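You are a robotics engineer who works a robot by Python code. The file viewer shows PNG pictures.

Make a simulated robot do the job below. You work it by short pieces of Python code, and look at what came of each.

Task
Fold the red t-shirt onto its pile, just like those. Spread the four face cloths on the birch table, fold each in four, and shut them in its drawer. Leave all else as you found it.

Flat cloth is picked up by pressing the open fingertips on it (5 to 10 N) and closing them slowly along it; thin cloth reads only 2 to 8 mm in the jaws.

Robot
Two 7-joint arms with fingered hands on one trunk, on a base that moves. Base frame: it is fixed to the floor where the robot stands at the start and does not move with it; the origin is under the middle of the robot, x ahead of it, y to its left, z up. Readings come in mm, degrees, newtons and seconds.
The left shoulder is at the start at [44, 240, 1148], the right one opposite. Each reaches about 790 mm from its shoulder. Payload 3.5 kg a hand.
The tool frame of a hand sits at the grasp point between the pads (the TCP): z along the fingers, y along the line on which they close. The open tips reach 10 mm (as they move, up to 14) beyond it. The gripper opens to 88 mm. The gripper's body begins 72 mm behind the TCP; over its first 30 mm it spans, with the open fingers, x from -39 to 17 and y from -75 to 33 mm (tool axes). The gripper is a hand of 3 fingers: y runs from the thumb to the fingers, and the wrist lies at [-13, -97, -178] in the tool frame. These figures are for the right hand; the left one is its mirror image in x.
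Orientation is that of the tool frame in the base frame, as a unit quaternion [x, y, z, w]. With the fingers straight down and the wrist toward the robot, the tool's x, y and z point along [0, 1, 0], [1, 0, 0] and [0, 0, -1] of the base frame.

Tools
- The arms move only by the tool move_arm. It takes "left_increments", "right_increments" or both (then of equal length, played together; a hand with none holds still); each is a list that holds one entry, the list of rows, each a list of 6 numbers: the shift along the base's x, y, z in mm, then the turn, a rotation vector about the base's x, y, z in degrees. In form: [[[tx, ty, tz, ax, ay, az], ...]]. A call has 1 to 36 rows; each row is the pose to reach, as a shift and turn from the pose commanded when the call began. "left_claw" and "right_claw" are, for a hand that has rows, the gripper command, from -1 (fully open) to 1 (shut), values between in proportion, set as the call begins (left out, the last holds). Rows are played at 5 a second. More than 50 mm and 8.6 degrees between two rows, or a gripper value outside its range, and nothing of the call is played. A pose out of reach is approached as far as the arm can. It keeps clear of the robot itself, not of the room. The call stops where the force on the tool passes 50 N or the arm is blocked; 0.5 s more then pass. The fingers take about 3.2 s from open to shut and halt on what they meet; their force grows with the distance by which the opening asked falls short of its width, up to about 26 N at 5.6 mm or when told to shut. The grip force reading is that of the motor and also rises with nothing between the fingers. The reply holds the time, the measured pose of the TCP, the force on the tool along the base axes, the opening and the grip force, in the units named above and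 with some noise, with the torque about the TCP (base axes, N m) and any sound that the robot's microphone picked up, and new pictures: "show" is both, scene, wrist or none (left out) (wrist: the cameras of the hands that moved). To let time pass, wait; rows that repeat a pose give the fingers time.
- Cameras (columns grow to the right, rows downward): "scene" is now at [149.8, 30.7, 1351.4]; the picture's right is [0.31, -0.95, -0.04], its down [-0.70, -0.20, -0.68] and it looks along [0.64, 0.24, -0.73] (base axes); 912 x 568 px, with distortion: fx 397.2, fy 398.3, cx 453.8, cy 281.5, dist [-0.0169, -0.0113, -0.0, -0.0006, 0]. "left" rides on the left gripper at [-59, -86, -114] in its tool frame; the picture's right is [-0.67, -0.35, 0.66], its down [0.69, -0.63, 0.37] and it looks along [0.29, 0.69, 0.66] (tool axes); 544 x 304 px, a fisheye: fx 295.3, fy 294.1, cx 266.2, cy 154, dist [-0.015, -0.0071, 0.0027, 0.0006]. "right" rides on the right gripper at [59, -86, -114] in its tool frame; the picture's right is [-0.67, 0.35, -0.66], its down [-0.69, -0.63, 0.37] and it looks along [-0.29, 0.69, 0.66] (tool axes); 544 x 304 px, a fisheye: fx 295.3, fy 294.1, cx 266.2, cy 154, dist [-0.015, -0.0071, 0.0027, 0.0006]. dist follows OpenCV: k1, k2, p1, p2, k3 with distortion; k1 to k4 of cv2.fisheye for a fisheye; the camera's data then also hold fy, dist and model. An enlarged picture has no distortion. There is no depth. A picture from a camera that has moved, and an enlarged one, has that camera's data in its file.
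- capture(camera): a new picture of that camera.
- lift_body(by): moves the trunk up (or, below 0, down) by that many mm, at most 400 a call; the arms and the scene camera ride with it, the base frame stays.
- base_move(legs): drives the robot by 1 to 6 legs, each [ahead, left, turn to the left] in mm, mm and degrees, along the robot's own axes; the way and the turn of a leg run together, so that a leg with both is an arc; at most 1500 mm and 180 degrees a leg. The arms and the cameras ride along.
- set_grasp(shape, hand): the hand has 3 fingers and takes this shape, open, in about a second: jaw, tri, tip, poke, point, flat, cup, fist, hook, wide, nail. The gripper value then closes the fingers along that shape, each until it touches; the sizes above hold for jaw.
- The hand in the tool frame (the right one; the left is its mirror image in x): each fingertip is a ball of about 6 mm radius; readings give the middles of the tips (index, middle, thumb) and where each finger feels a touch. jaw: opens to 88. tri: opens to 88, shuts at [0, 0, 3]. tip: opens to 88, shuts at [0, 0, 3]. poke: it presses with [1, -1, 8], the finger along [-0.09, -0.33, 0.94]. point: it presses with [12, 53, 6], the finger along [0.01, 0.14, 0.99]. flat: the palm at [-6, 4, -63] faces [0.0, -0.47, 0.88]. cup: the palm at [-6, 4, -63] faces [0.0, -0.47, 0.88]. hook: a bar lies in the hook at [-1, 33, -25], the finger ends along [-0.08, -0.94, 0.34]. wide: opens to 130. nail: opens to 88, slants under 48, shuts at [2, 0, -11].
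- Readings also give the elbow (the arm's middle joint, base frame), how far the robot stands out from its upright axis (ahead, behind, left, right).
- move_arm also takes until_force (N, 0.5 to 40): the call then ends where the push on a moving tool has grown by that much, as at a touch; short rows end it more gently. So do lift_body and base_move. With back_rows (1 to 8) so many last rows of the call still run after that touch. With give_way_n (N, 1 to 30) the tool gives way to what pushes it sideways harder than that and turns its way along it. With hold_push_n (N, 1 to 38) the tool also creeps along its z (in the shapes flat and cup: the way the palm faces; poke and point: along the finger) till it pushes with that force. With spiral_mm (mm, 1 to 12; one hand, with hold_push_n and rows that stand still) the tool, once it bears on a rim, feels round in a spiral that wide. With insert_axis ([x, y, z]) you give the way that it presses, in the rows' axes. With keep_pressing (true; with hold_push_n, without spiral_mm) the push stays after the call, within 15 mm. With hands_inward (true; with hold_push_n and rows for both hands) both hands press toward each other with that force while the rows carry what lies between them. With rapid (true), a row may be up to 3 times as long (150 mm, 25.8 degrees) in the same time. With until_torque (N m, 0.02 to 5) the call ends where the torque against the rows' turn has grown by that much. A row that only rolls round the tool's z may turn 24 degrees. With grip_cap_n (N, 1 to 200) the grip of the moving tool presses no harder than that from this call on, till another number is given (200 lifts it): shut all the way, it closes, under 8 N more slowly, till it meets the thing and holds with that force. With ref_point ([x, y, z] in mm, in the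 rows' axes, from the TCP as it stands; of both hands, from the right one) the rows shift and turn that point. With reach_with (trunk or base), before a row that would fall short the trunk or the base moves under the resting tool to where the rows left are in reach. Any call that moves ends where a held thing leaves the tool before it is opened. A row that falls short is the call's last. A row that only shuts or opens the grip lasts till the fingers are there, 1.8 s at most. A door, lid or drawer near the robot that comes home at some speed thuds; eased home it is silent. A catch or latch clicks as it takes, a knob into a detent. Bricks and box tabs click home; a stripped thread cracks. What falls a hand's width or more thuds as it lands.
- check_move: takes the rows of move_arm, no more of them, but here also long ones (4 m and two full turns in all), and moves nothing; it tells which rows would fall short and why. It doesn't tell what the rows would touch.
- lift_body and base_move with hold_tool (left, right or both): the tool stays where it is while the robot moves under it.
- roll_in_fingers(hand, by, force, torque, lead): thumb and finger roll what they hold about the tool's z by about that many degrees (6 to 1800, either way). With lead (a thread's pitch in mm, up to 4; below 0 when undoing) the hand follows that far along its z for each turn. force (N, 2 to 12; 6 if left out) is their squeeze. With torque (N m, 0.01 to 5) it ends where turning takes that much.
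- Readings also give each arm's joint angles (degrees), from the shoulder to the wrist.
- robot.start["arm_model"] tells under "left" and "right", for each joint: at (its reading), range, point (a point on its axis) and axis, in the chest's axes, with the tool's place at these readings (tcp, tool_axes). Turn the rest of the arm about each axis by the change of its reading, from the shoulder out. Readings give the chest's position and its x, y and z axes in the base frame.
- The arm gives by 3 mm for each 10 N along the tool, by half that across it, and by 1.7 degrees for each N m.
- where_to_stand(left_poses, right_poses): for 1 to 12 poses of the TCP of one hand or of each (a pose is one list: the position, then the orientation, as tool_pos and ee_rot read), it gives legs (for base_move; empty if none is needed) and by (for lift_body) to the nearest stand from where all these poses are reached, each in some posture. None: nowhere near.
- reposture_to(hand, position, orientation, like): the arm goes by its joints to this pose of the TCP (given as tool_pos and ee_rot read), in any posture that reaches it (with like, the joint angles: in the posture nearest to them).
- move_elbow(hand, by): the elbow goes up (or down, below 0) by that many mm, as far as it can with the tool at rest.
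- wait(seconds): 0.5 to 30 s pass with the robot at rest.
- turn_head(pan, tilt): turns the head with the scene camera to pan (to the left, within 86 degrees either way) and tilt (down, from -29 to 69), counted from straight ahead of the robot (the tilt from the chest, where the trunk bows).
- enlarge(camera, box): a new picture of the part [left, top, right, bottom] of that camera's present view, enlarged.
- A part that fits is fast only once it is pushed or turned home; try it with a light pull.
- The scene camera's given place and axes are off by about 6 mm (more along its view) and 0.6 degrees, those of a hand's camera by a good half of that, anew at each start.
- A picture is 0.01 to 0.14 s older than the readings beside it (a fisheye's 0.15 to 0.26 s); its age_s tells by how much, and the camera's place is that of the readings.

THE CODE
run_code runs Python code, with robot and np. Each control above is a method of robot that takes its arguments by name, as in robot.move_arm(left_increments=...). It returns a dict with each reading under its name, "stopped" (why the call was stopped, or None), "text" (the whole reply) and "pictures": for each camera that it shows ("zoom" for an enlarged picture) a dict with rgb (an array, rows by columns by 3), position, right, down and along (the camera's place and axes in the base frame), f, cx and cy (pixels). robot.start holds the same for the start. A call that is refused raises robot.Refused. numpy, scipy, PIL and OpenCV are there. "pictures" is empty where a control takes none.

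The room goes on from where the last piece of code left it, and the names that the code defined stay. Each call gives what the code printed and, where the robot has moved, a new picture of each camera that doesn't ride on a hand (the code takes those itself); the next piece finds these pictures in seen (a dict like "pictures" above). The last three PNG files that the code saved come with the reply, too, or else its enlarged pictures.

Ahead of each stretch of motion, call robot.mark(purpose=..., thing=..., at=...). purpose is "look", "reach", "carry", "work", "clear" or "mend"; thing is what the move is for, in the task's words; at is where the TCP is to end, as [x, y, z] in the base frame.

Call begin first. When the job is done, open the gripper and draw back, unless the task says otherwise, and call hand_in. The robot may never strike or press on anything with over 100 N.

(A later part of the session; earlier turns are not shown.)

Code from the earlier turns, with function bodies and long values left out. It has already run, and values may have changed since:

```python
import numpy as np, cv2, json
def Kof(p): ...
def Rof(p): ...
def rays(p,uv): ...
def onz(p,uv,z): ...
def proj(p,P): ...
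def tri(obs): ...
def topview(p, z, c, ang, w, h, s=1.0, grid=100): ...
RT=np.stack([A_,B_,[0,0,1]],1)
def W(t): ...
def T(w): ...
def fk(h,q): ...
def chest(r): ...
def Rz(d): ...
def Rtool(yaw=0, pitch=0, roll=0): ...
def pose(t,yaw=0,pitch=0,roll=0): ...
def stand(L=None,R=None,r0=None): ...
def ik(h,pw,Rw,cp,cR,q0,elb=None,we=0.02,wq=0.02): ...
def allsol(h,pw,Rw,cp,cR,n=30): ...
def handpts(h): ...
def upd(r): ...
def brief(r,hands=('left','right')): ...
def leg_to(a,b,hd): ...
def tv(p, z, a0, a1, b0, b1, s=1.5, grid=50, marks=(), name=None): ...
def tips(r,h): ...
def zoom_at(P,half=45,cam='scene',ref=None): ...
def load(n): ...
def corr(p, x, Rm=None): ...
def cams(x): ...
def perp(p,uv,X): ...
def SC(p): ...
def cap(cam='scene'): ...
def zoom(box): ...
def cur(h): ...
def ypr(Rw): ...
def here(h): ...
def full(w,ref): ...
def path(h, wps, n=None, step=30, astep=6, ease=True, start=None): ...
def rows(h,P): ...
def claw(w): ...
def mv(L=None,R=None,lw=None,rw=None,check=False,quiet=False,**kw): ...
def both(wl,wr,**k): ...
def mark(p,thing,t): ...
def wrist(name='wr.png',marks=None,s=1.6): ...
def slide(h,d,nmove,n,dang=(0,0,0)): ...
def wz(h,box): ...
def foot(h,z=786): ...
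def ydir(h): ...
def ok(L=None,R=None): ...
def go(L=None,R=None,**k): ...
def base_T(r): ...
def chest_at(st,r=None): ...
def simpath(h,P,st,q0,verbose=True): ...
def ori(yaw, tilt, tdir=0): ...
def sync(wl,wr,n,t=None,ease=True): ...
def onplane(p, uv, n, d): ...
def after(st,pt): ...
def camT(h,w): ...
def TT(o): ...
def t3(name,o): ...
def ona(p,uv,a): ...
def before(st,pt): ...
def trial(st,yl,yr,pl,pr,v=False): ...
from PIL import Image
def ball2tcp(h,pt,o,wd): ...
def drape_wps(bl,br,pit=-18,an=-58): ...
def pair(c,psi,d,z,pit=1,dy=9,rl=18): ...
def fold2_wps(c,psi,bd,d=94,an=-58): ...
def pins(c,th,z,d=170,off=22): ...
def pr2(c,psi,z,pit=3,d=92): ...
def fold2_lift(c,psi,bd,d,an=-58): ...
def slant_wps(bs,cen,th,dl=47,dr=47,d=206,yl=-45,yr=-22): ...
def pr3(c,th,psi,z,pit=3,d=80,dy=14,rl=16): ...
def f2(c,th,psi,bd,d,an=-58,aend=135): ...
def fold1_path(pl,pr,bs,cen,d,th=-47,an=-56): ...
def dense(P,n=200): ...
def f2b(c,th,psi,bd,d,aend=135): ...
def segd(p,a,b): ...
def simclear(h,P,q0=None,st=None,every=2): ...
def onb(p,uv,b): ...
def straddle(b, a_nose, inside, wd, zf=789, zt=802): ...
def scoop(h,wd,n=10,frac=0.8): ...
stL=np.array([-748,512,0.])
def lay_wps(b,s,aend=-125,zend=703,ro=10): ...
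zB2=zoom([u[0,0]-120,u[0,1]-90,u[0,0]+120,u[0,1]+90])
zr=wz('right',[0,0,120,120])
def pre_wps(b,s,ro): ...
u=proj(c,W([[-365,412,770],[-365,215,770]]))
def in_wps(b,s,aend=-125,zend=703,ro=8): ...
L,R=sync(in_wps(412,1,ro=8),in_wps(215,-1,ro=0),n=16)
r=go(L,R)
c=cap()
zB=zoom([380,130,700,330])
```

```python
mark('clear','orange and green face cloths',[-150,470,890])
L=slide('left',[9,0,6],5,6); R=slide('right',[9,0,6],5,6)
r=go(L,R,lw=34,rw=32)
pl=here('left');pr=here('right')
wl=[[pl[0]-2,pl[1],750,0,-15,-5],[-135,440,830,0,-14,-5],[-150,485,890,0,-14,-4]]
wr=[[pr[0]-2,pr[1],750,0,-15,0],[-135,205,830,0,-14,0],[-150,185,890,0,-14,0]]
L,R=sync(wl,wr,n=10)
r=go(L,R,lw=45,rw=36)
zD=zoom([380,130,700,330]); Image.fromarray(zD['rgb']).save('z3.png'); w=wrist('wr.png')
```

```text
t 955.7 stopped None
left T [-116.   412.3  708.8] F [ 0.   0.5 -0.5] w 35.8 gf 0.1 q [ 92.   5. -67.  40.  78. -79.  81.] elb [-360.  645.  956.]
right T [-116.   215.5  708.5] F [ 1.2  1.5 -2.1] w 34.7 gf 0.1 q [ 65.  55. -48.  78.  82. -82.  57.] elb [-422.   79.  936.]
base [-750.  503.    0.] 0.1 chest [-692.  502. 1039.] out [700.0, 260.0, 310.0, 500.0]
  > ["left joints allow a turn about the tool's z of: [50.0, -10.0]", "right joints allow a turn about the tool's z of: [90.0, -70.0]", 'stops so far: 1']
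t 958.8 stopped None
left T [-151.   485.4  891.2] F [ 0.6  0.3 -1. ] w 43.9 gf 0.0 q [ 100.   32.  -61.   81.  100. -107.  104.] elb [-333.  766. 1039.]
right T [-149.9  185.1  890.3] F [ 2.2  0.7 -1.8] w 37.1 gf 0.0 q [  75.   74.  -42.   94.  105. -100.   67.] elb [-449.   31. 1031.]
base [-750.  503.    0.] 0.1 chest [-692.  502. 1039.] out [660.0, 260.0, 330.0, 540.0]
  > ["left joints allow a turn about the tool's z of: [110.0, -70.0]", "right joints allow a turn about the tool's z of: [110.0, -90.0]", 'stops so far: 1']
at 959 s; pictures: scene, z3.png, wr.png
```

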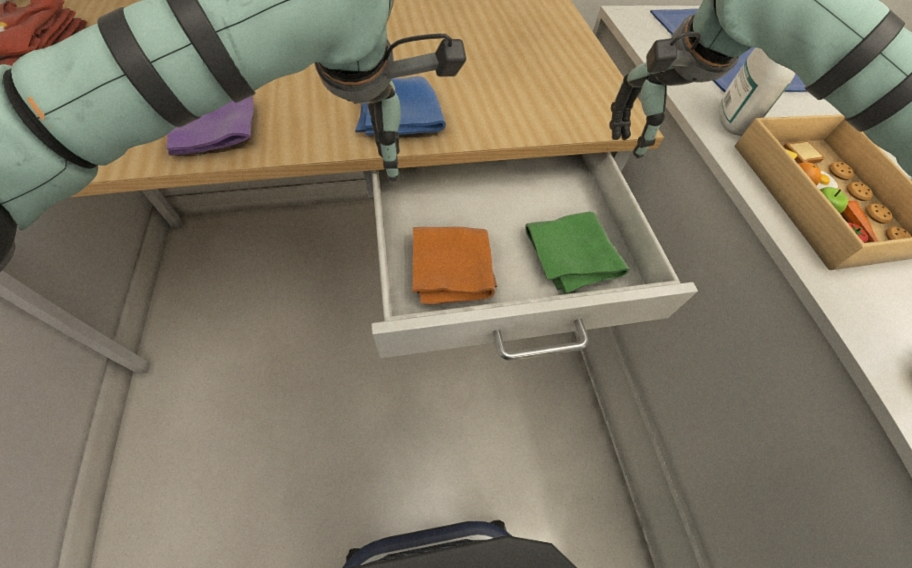

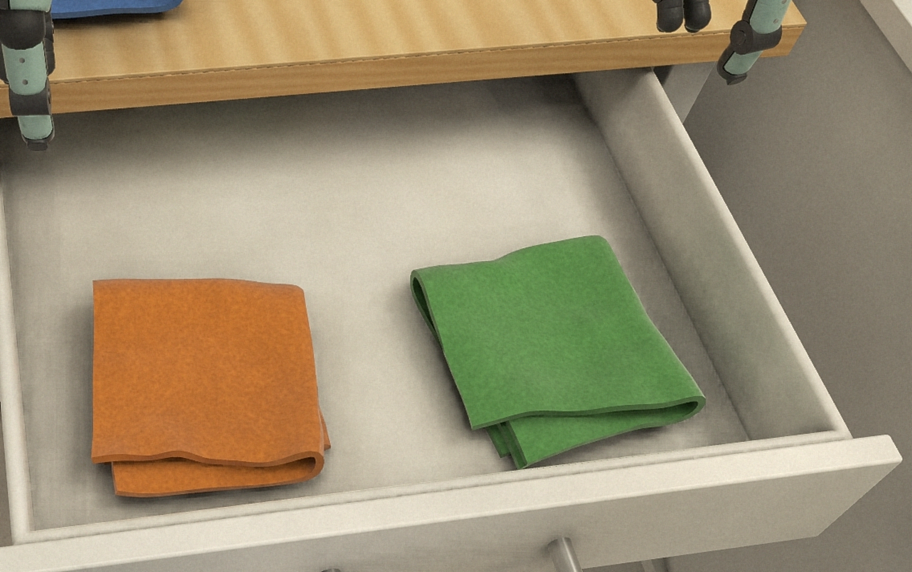

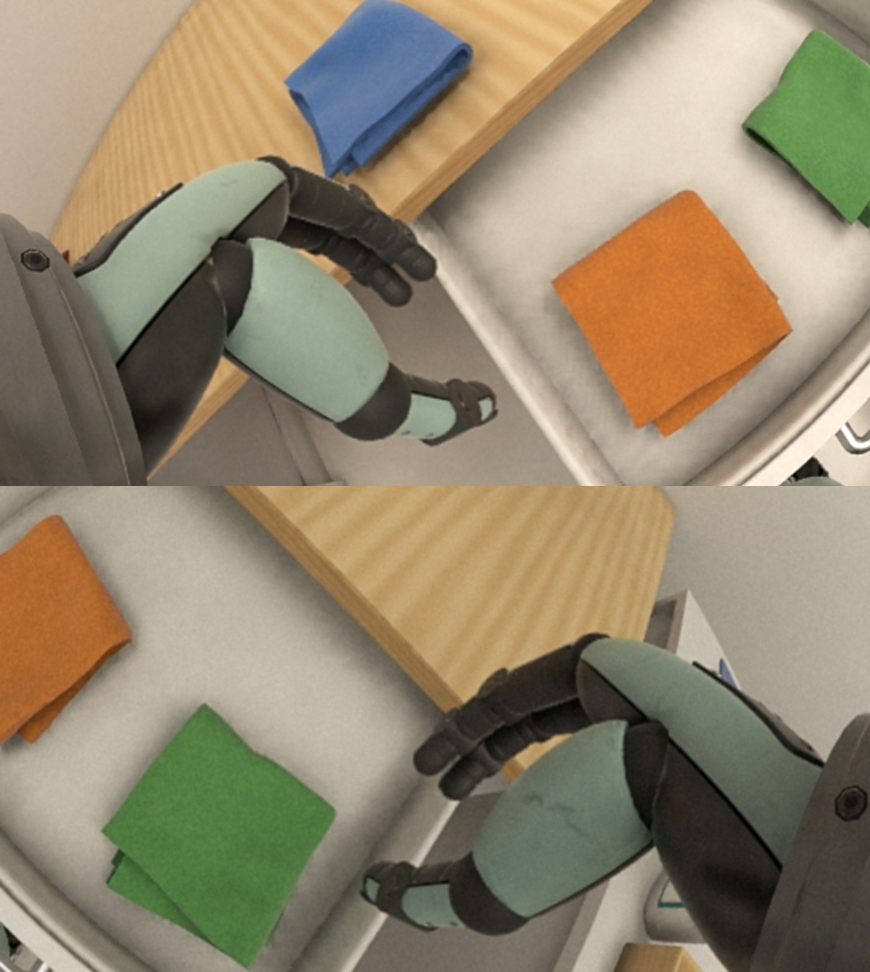

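```python
wl_,wr_=w['left'],w['right']; k=1.6
def P2(x,y,r=False): return (x/k,(y-(486 if r else 0))/k)
t3('or FL',[(zD,(94,281)),(wl_,P2(553,284))]); t3('or FR',[(zD,(301,287)),(wl_,P2(689,190)),(wr_,P2(57,516,1))])
t3('or NL top',[(zD,(92,458)),(wl_,P2(637,428))]); t3('or NL 2',[(zD,(116,494)),(wl_,P2(667,436)),(wr_,P2(30,742,1))]); t3('or NR',[(zD,(322,456)),(wl_,P2(792,328)),(wr_,P2(131,636,1))])
t3('or low NR',[(zD,(331,446)),(wl_,P2(778,298))])
t3('gr FL',[(zD,(414,271)),(wl_,P2(744,125)),(wr_,P2(204,704,1))]); t3('gr FR',[(zD,(602,237)),(wl_,P2(816,31)),(wr_,P2(335,813,1))])
t3('gr NL top',[(zD,(472,426)),(wl_,P2(850,221)),(wr_,P2(103,831,1))]); t3('gr NL 2',[(zD,(523,466)),(wr_,P2(109,884,1))]); t3('gr NR',[(zD,(703,400)),(wr_,P2(248,968,1))])
def ona_(p,uv,a):
    d=rays(p,uv)@RT; o=T(np.array(p['position'],float)); t=(a-o[0])/d[:,0]; return o+d*t[:,None]
print('table edge top/bottom',ona_(zD,[(400,53),(400,87),(600,38),(600,70)],-18).round())
print(ona_(wr_,[P2(300,530,1),P2(300,560,1)],-18).round())
```

```text
or FL [-103.  463.  708.] [0.4 0.4]
or FR [-156.  376.  801.] [33.2 10.8 25.3]
or NL top [-219.  477.  706.] [0.3 0.3]
or NL 2 [-222.  438.  608.] [38.4 42.1 62.8]
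or NR [-197.  349.  710.] [35.1 42.3 74.1]
or low NR [-218.  345.  686.] [0.3 0.3]
gr FL [-114.  273.  700.] [0.8 0.8 0.4]
gr FR [-108.  154.  707.] [0.9 1.  0.4]
gr NL top [-223.  268.  698.] [0.5 2.2 2.1]
gr NL 2 [-249.  244.  693.] [1.1 1.1]
gr NR [-233.  142.  714.] [1.1 1.1]
table edge top/bottom [[-18. 272. 782.]
 [-18. 267. 757.]
 [-18. 149. 782.]
 [-18. 140. 757.]]
[[-18. 306. 785.]
 [-18. 295. 763.]]
at 959 s; pictures: none, as the robot has not moved
```

```python
stP=np.array([-470,781,0.])
mark('reach','purple and blue face cloths',[135,764,800])
r=upd(robot.base_move(legs=[leg_to(*stP)])); brief(r)
w=wrist('wr.png')
a=tv(w['left'],797,0,200,670,860,s=3); b=tv(w['right'],800,0,200,370,560,s=3)
Image.fromarray(np.hstack([a,b])).save('tv.png')
zs3=zoom([330,150,720,310]); Image.fromarray(zs3['rgb']).save('z.png')
```

```text
t 961.6 stopped None
left T [127.8 761.4 890.4] F [-0.6 -1.4  0.1] w 43.9 gf 0.0 q [ 100.   32.  -61.   81.  100. -107.  104.] elb [ -56. 1042. 1039.]
right T [129.8 461.6 890.2] F [-0.4  1.1  0.2] w 37.1 gf 0.1 q [  75.   74.  -43.   94.  106. -100.   67.] elb [-168.  305. 1031.]
base [-472.  776.    0.] 0.4 chest [-414.  776. 1039.] out [660.0, 260.0, 330.0, 540.0]
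at 962 s; pictures: scene, wr.png, tv.png, z.png
```

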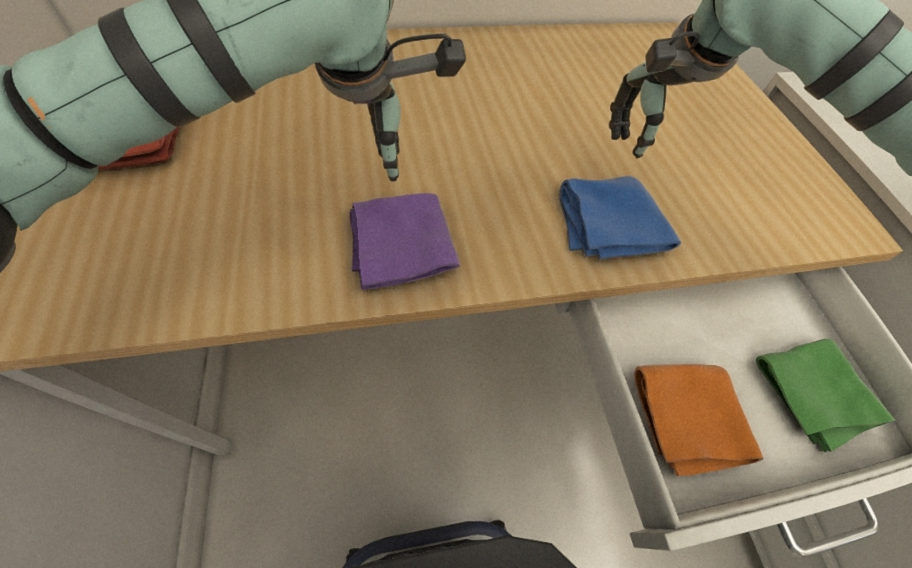

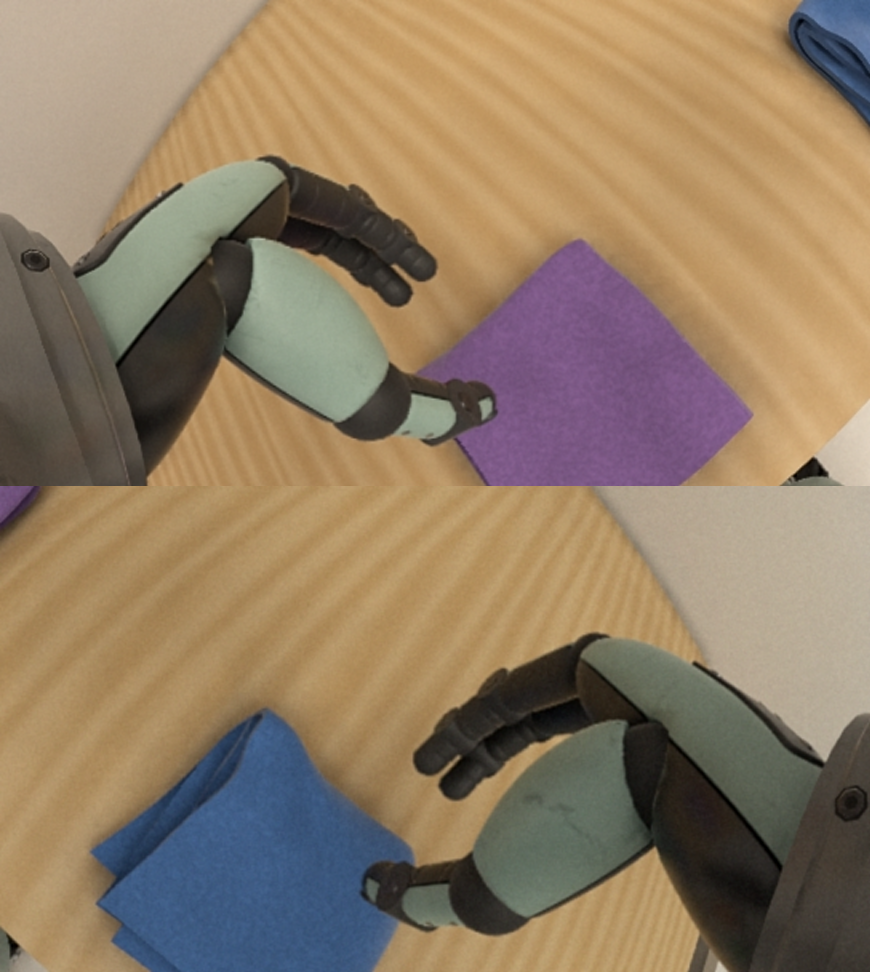

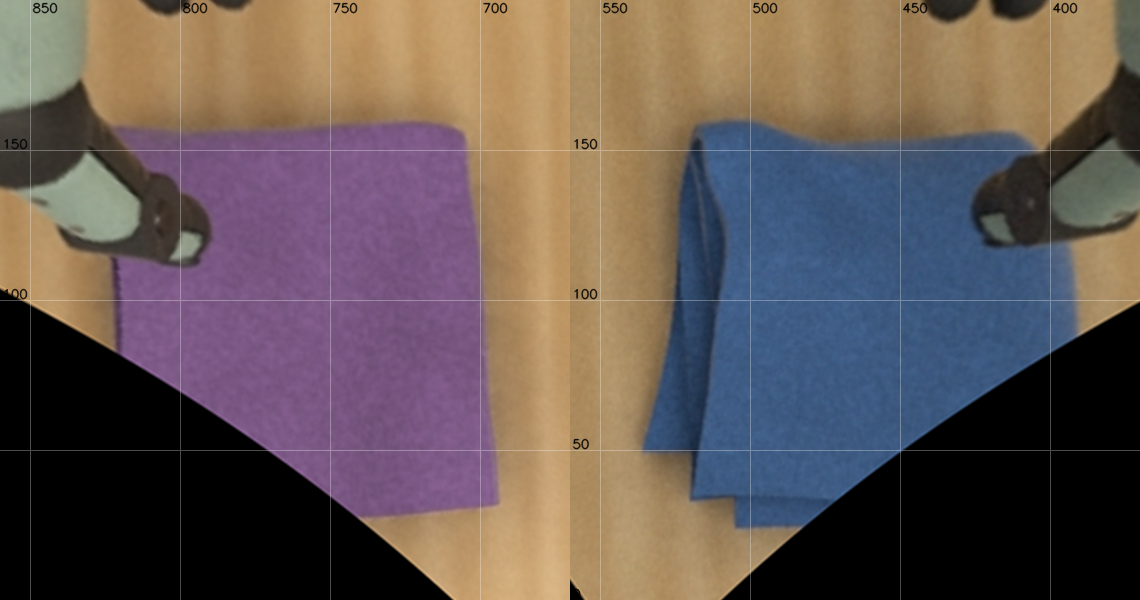

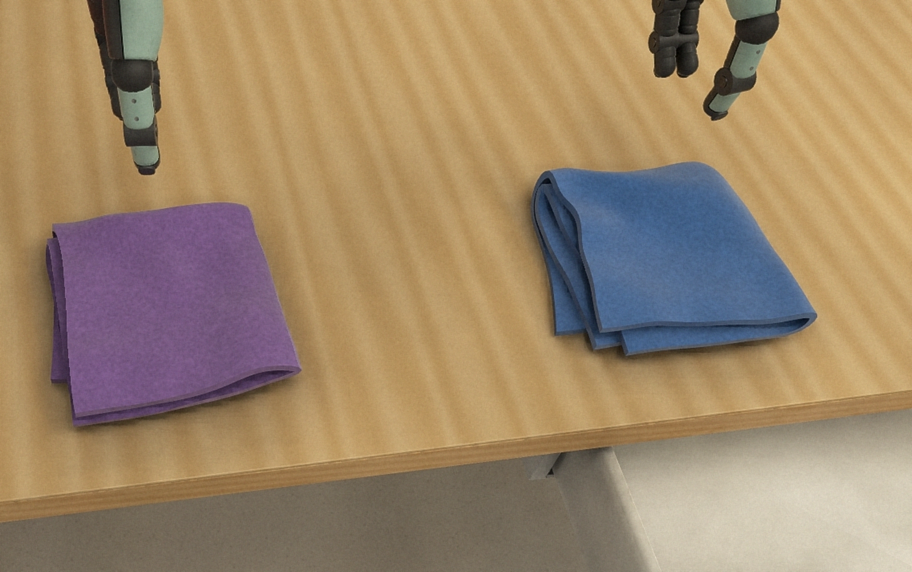

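```python
gL=straddle(767,157,42,48,zt=801); gR=straddle(466,152,39,46,zt=802); print(gL.round(1),gR.round(1))
gL[5]=-2
up=np.array([3,0,32,0,0,0])
L,R=sync([gL+up,gL],[gR+up,gR],n=9)
r=go(L,R,lw=48,rw=46)
w=wrist('a.png')
L,R=scoop('left',48,11),scoop('right',46,11)
mark('carry','purple and blue face cloths',L[-1])
r=mv(L,R,lw=0,rw=0)
w=wrist('wr.png')
zs4=zoom([330,150,720,310]); Image.fromarray(zs4['rgb']).save('z.png')
```

```text
[144.9 767.  797.4   0.  -11.5   0. ] [141.8 466.  797.9   0.  -13.    0. ]
t 964.5 stopped None
left T [144.7 766.3 797.8] F [ 1.1 -1.1  1.4] w 49.3 gf 0.0 q [ 92.  28. -65.  77.  84. -97.  97.] elb [ -61. 1035.  986.]
right T [141.4 465.8 798.8] F [ 0.7 -0.1 -0.9] w 45.9 gf 0.2 q [ 66.  68. -44.  91.  91. -89.  63.] elb [-167.  313.  984.]
base [-472.  776.    0.] 0.4 chest [-414.  776. 1039.] out [680.0, 260.0, 320.0, 540.0]
  > ["left joints allow a turn about the tool's z of: [100.0, -60.0]", "right joints allow a turn about the tool's z of: [110.0, -90.0]", 'stops so far: 1']
t 967.2 stopped None
left T [127.3 765.9 801.4] F [0.3 0.2 0.9] w 0.0 gf 26.0 q [  91.   29.  -65.   82.   86. -100.  102.] elb [ -62. 1044.  987.]
right T [123.5 466.  802.3] F [0.7 1.4 0. ] w 0.0 gf 25.8 q [ 65.  71. -44.  96.  92. -89.  66.] elb [-178.  303.  989.]
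base [-472.  776.    0.] 0.4 chest [-415.  776. 1039.] out [650.0, 260.0, 330.0, 550.0]
  > ["left joints allow a turn about the tool's z of: [110.0, -70.0]", "right joints allow a turn about the tool's z of: [110.0, -110.0]", 'stops so far: 1']
at 967 s; pictures: scene, a.png, wr.png, z.png
```

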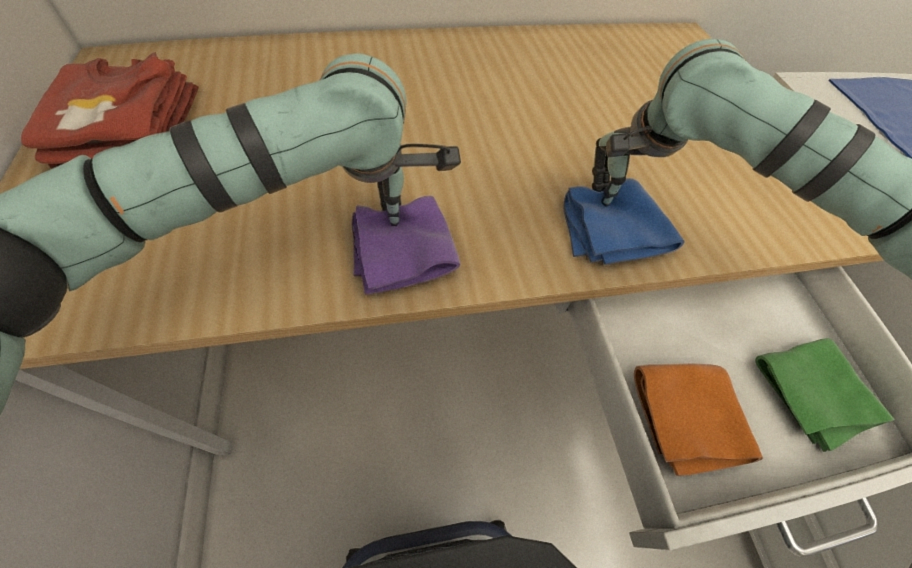

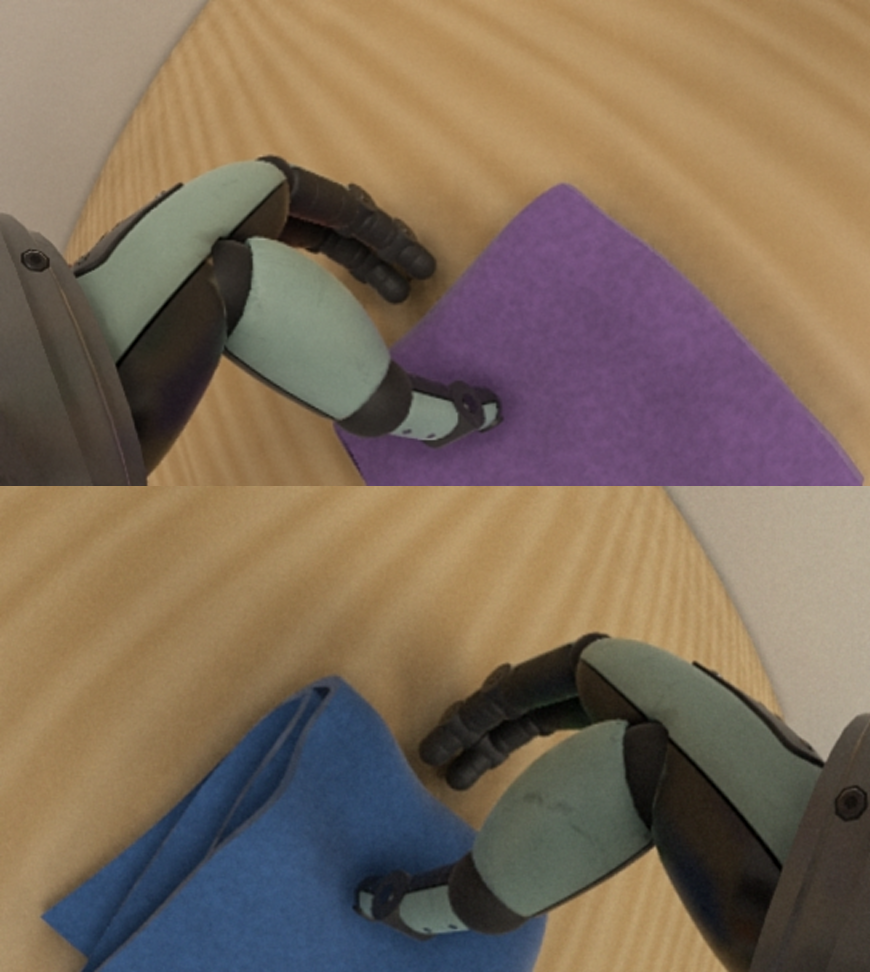

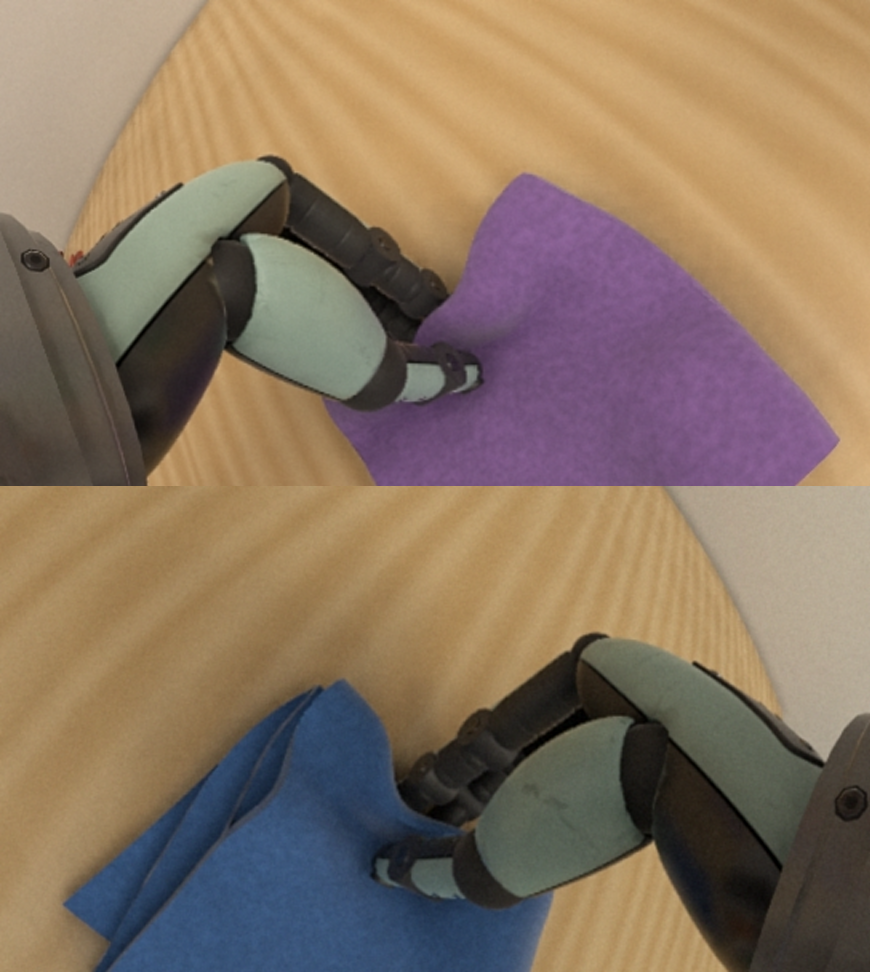

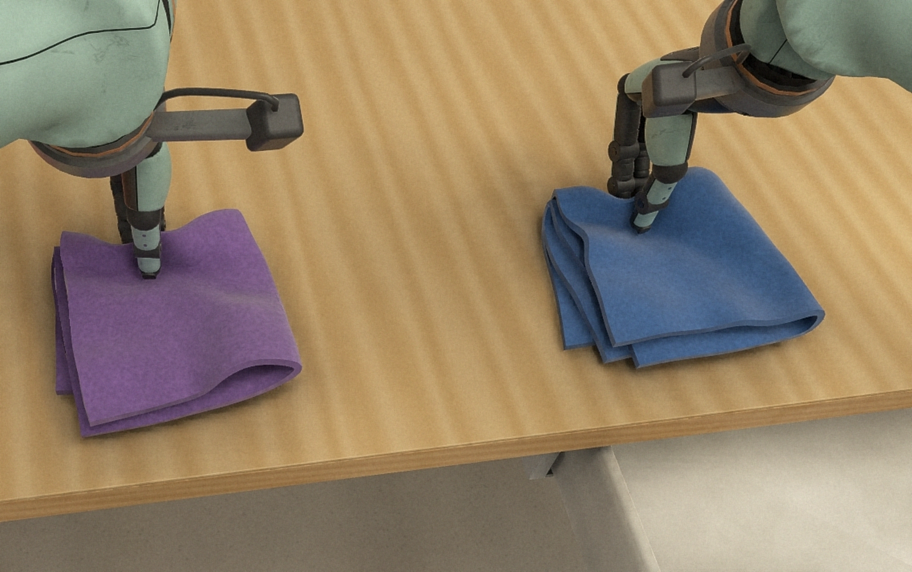

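```python
pl=here('left');pr=here('right')
L,R=sync([[pl[0]-10,pl[1],855,0,-13,-2],[pl[0]-22,pl[1]-10,905,0,-10,-3],[105,715,938,0,-6,-4]],[[pr[0]-10,pr[1],855,0,-15,0],[pr[0]-32,pr[1]+3,905,0,-20,0],[50,485,938,0,-24,0]],n=12)
r=go(L,R)
c=cap(); u=proj(c,W([[100,715,880],[45,485,880]])); print(u)
zB=zoom([u[0,0]-120,u[0,1]-90,u[0,0]+120,u[0,1]+90]); zA=zoom([u[1,0]-130,u[1,1]-100,u[1,0]+130,u[1,1]+100])
Image.fromarray(zA['rgb']).save('z.png'); Image.fromarray(zB['rgb']).save('z3.png'); w=wrist('wr.png')
```

```text
t 970.4 stopped None
left T [104.5 714.6 937.2] F [ 0.1 -0.7 -0.1] w 0.0 gf 25.9 q [ 107.   28.  -64.   86.   98. -111.  114.] elb [ -56. 1013. 1072.]
right T [ 50.  484.6 937.7] F [ 2.1  1.7 -0.6] w 0.0 gf 26.0 q [  84.   82.  -48.  105.  127. -114.   82.] elb [-187.  294. 1076.]
base [-472.  776.    0.] 0.4 chest [-415.  775. 1039.] out [620.0, 260.0, 310.0, 550.0]
  > ["left joints allow a turn about the tool's z of: [120.0, -60.0]", "right joints allow a turn about the tool's z of: [90.0, -70.0]", 'stops so far: 1']
[[433.94827641 180.40928436]
 [635.12515628 198.40877049]]
at 971 s; pictures: scene, z.png, z3.png, wr.png
```

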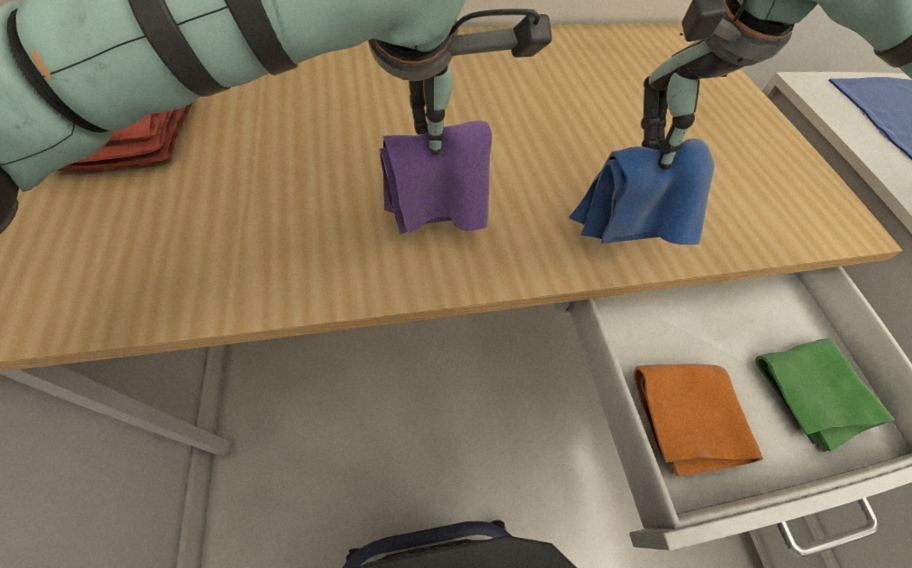

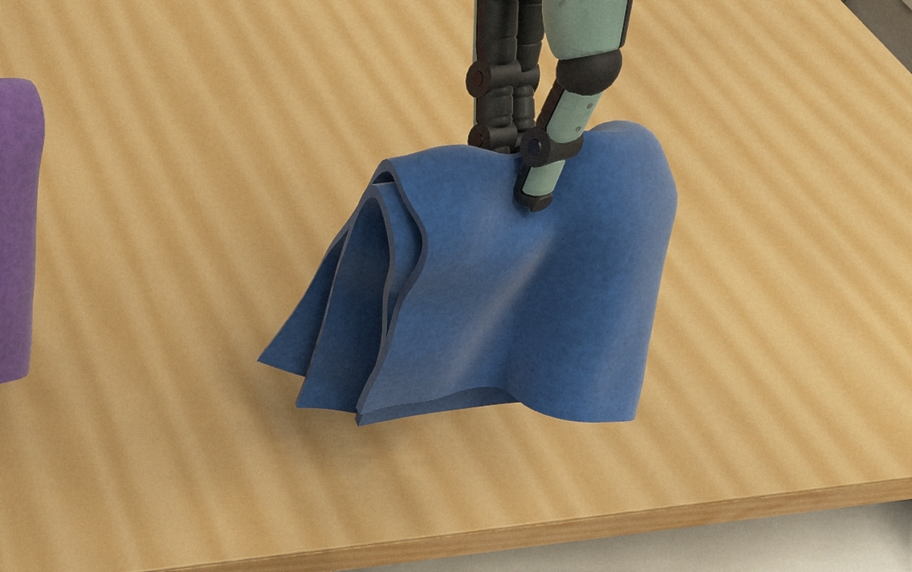

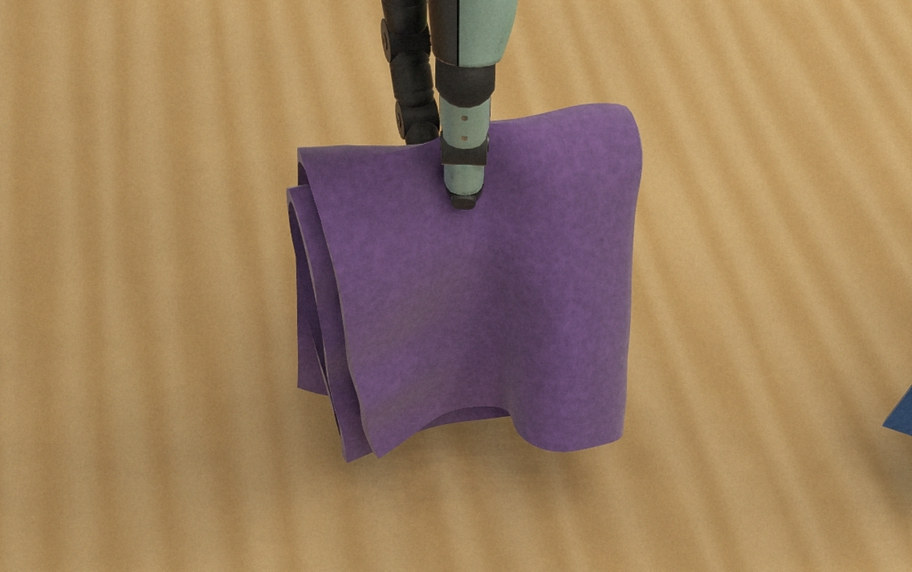

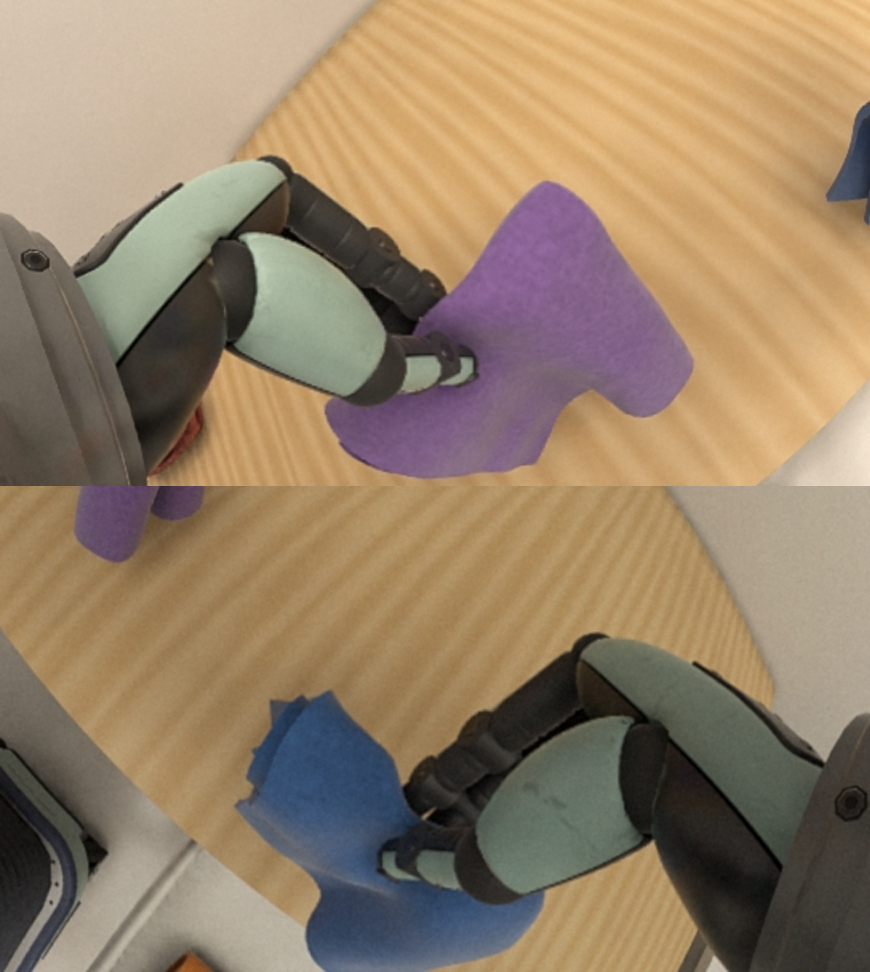

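```python
wl_,wr_=w['left'],w['right']
t3('near leg left corner',[(zB,(378,457)),(wl_,P2(538,462))])
t3('near leg right',[(zB,(621,438)),(wl_,P2(692,368)),(wr_,P2(135,545,1))])
t3('near leg right lobe',[(zB,(560,451)),(wl_,P2(645,417)),(wr_,P2(80,540,1))])
t3('top R',[(zB,(622,107)),(wl_,P2(548,182))])
print(onb(zB,[(299,387),(346,461),(299,149)],775).round())
print(onb(wr_,[P2(180,520,1),P2(203,500,1),P2(155,505,1),P2(118,561,1)],655).round())
stL=np.array([-745,508,0.])
p=here('left'); p0=np.r_[after(stL,p[:3]),p[3:]]
def flip_wps(b): return [[-100,b+6,900,0,-4,-5],[-72,b,845,0,-3,-5],[-72,b,803,0,-2,-5],[-115,b,792,0,2,-4],[-165,b,765,0,9,-3],[-203,b,739,0,14,-2],[-220,b,729,0,16,-2]]
simclear('left',path('left',flip_wps(416),n=20,start=p0),None,stL,every=2)
```

```text
near leg left corner [ 72. 750. 821.] [0.6 0.6]
near leg right [ 67. 657. 831.] [3.3 5.3 8.2]
near leg right lobe [ 55. 685. 836.] [2.4 4.  2.2]
top R [122. 656. 937.] [0.4 0.4]
[[    27.    775.    916.]
 [-22296.    775.  28782.]
 [   918.    775.    306.]]
[[105. 655. 827.]
 [122. 655. 830.]
 [ 88. 655. 862.]
 [ 61. 655. 837.]]
left [-158.  440.  934.    0.   -6.   -4.] 0.0 [ 107.   27.  -63.   83.   96. -109.  112.] elb [-324.  735. 1067.] wr [-237.  466. 1120.] bot 638
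left [-132.  431.  924.    0.   -5.   -5.] 0.0 [ 106.   24.  -63.   75.   92. -105.  106.] elb [-324.  719. 1058.] wr [-214.  458. 1108.] bot 623
left [-106.  423.  906.    0.   -4.   -5.] 0.0 [105.  20. -63.  66.  86. -98.  99.] elb [-325.  701. 1047.] wr [-190.  452. 1088.] bot 609
left [-82. 418. 876.   0.  -4.  -5.] 0.0 [104.  16. -64.  57.  81. -91.  92.] elb [-328.  683. 1033.] wr [-168.  446. 1058.] bot 598
left [-72. 416. 833.   0.  -3.  -5.] 0.0 [101.  14. -66.  53.  76. -84.  90.] elb [-332.  675. 1012.] wr [-160.  444. 1014.] bot 594
left [-78. 416. 799.   0.  -1.  -5.] 0.0 [ 97.  14. -69.  56.  71. -81.  93.] elb [-334.  680.  993.] wr [-171.  444.  977.] bot 596
left [-125.  416.  788.    0.    3.   -4.] 0.0 [ 94.  18. -73.  75.  65. -90. 109.] elb [-332.  709.  980.] wr [-232.  440.  959.] bot 613
left [-160.  416.  768.    0.    8.   -3.] 0.0 [ 91.  19. -76.  85.  59. -96. 121.] elb [-336.  719.  962.] wr [-282.  438.  929.] bot 631
left [-189.  416.  749.    0.   12.   -2.] 0.0 [  88.   18.  -79.   91.   54. -103.  129.] elb [-341.  719.  944.] wr [-321.  436.  902.] bot 646
left [-211.  416.  734.    0.   15.   -2.] 0.0 [  85.   17.  -82.   94.   50. -108.  135.] elb [-347.  718.  928.] wr [-351.  435.  880.] bot 661
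left [-220.  416.  729.    0.   16.   -2.] 0.0 [  84.   17.  -83.   95.   49. -110.  137.] elb [-350.  718.  921.] wr [-362.  435.  873.] bot 667
at 971 s; pictures: none, as the robot has not moved
```

```python
mark('carry','purple and blue face cloths',[-220,416,729])
r=upd(robot.base_move(legs=[leg_to(*stL)])); brief(r,[])
wl=[[-125,425,905,0,4,-4],[-92,417,858,0,15,-3],[-50,416,832,0,22,-2],[-48,416,813,0,22,-2]]
wr=[[-290,213,925,0,-25,0],[-355,213,895,0,-27,0],[-378,213,855,0,-28,0],[-378,213,822,0,-28,0]]
L,R=sync(wl,wr,n=13)
simclear('right',R,every=4)
r=go(L,R)
c=cap(); u=proj(c,W([[-100,416,740]])); print(u)
zB=zoom([u[0,0]-90,u[0,1]-75,u[0,0]+90,u[0,1]+75]); Image.fromarray(zB['rgb']).save('z3.png'); w=wrist('wr.png')
```

```text
t 973.7 stopped None
base [-747.  505.    0.] -0.1 chest [-686.  504. 1039.] out [620.0, 260.0, 310.0, 550.0]
right [-233.  211.  936.   -0.  -24.    0.] 0.0 [  84.   82.  -48.  107.  127. -113.   83.] elb [-462.   15. 1075.] wr [-249.  198. 1138.] bot 406
right [-301.  213.  922.    0.  -25.    0.] 0.0 [  79.   92.  -46.  122.  129. -107.   86.] elb [-509.   -7. 1090.] wr [-313.  200. 1124.] bot 448
right [-369.  213.  878.    0.  -28.    0.] 0.0 [ 70. 102. -47. 137. 123. -93.  85.] elb [-556.  -19. 1107.] wr [-373.  200. 1081.] bot 492
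right [-378.  213.  822.    0.  -28.    0.] 0.0 [ 62. 100. -51. 139. 109. -86.  86.] elb [-551.  -22. 1088.] wr [-380.  200. 1024.] bot 496
t 976.9 stopped None
left T [-49.3 414.2 813.9] F [ 0.5  0.9 -0.9] w 0.0 gf 26.1 q [ 96.  15. -76.  65.  44. -79. 109.] elb [-336.  690.  986.]
right T [-379.8  211.8  822.6] F [ 1.7  1.5 -0.2] w 0.0 gf 25.5 q [ 61. 101. -50. 140. 109. -85.  85.] elb [-559.  -20. 1093.]
base [-747.  505.    0.] -0.1 chest [-688.  502. 1039.] out [720.0, 260.0, 300.0, 600.0]
  > ["left joints allow a turn about the tool's z of: [50.0, -40.0]", "right joints allow a turn about the tool's z of: [50.0, -90.0]", 'stops so far: 1']
[[440.86893707 212.07258889]]
at 977 s; pictures: scene, z3.png, wr.png
```

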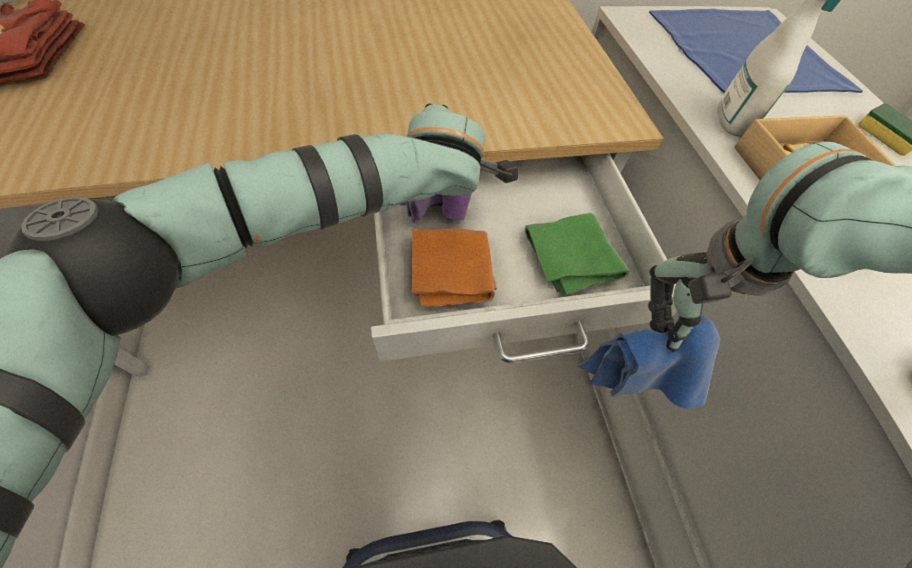

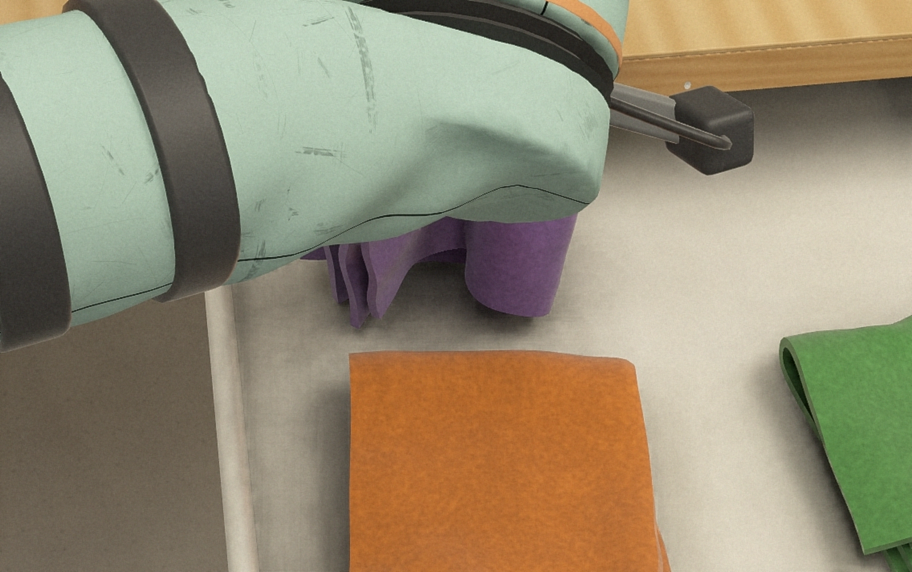

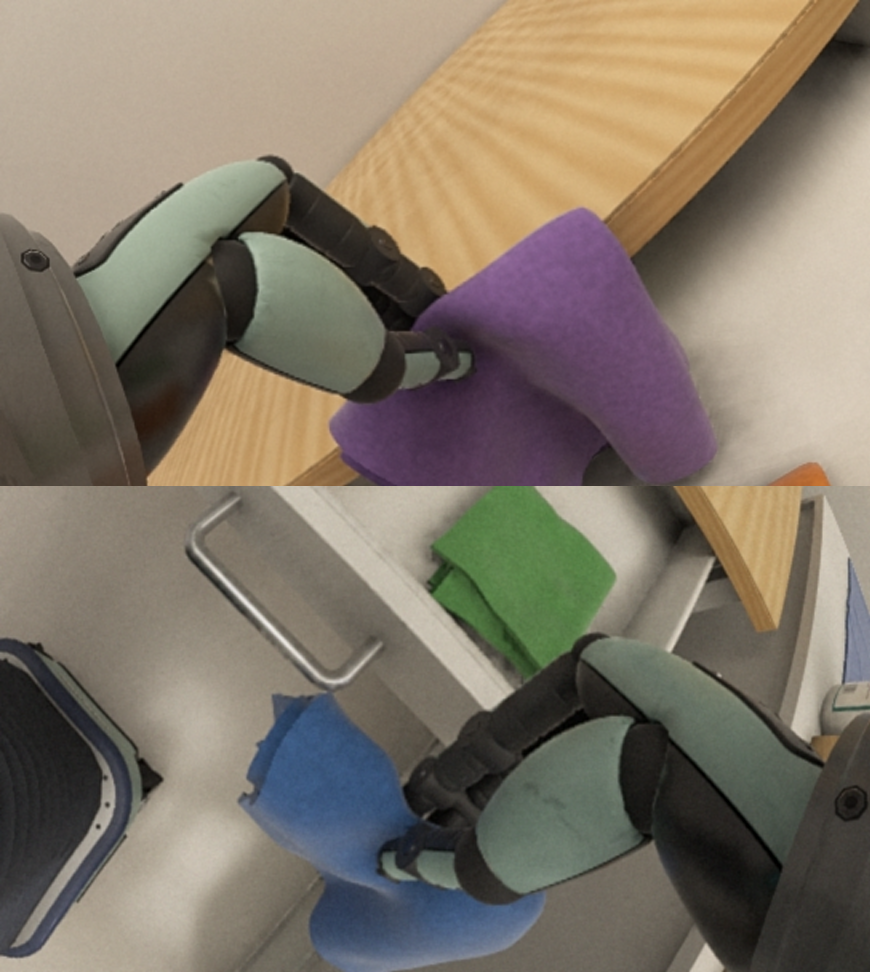

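```python
wl=[[-66,416,801,0,22,-2],[-118,416,789,0,20,-2],[-168,416,763,0,18,-2],[-202,416,741,0,16,-2],[-220,416,730,0,16,-2]]
wr=[[-335,213,797,0,-27,0],[-288,213,787,0,-26,0],[-235,213,772,0,-24,0],[-175,213,744,0,-20,0],[-133,213,729,0,-15,0]]
L=path('left',wl,n=17); R=path('right',wr,n=17)
r=go(L,R)
zB=zoom([380,130,700,330]); Image.fromarray(zB['rgb']).save('z3.png'); w=wrist('wr.png')
```

```text
t 981.8 stopped None
left T [-220.8  416.7  730.2] F [ 0.9 -0.8  0.7] w 0.0 gf 26.3 q [  82.   17.  -80.   97.   48. -112.  136.] elb [-356.  722.  911.]
right T [-133.3  212.8  728.8] F [-0.8 -0.2  0. ] w 0.0 gf 25.9 q [ 66.  62. -53.  87.  85. -80.  63.] elb [-430.   56.  961.]
base [-747.  505.    0.] -0.1 chest [-688.  502. 1039.] out [670.0, 260.0, 300.0, 520.0]
  > ["left joints allow a turn about the tool's z of: [110.0, -50.0]", "right joints allow a turn about the tool's z of: [110.0, -80.0]", 'stops so far: 1']
at 982 s; pictures: scene, z3.png, wr.png
```

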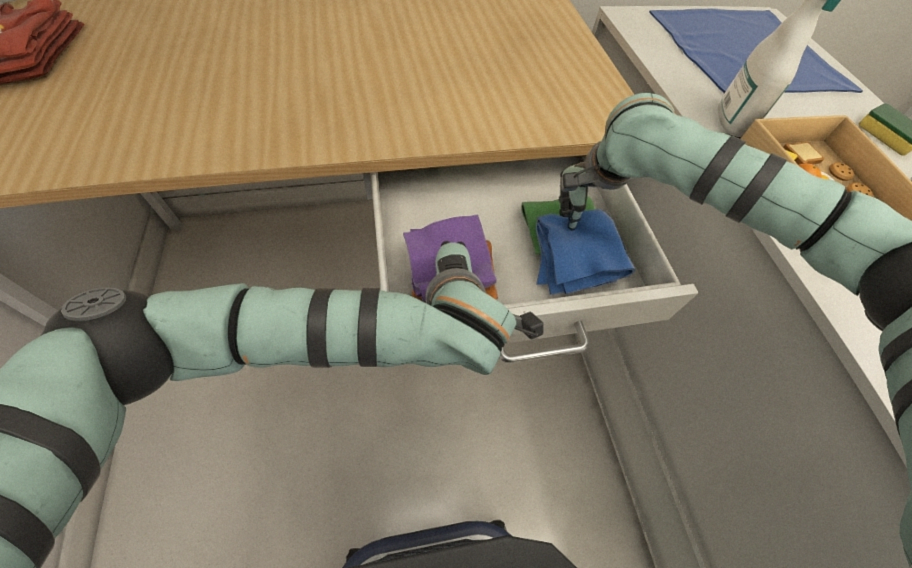

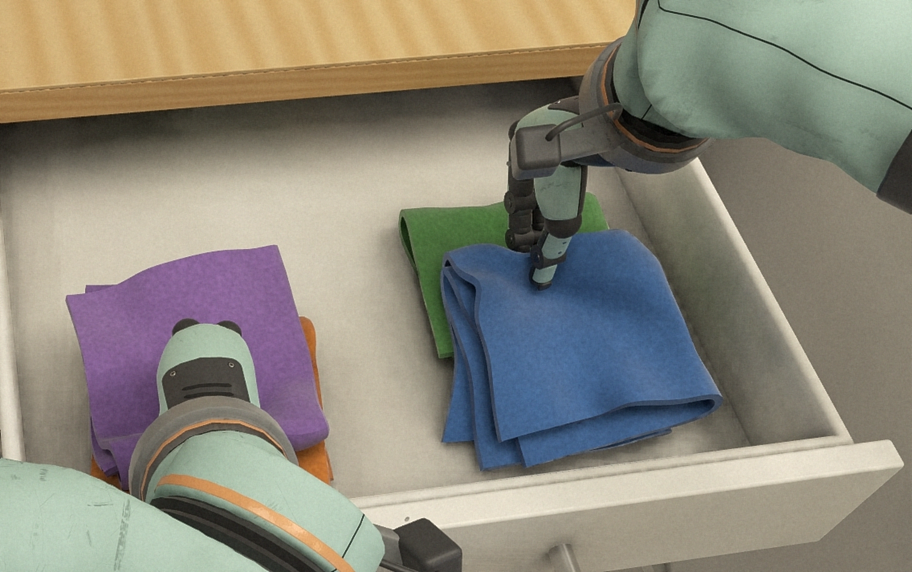

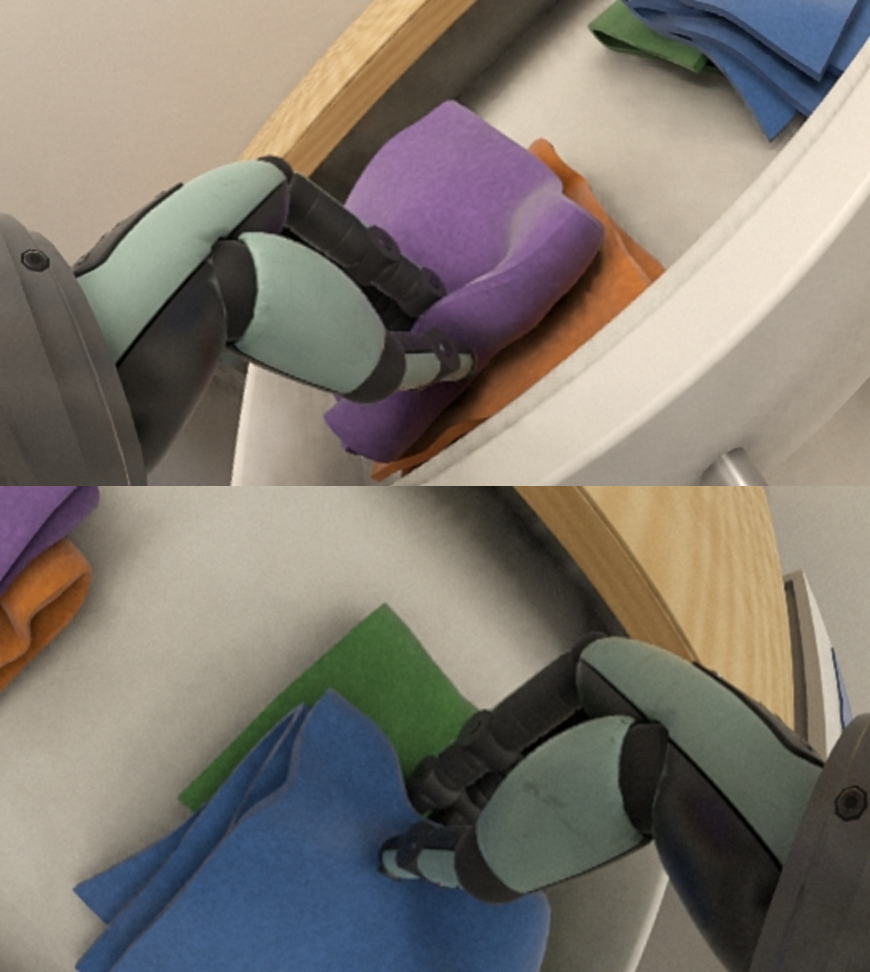

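```python
zr=wz('right',[0,0,130,150]); zl=wz('left',[350,0,544,120]); zl2=wz('left',[200,60,440,304])
Image.fromarray(np.hstack([zr['rgb'],zl['rgb']])).save('z2.png'); Image.fromarray(zl2['rgb']).save('z.png')
```

```text
at 982 s; pictures: z2.png, z.png
```

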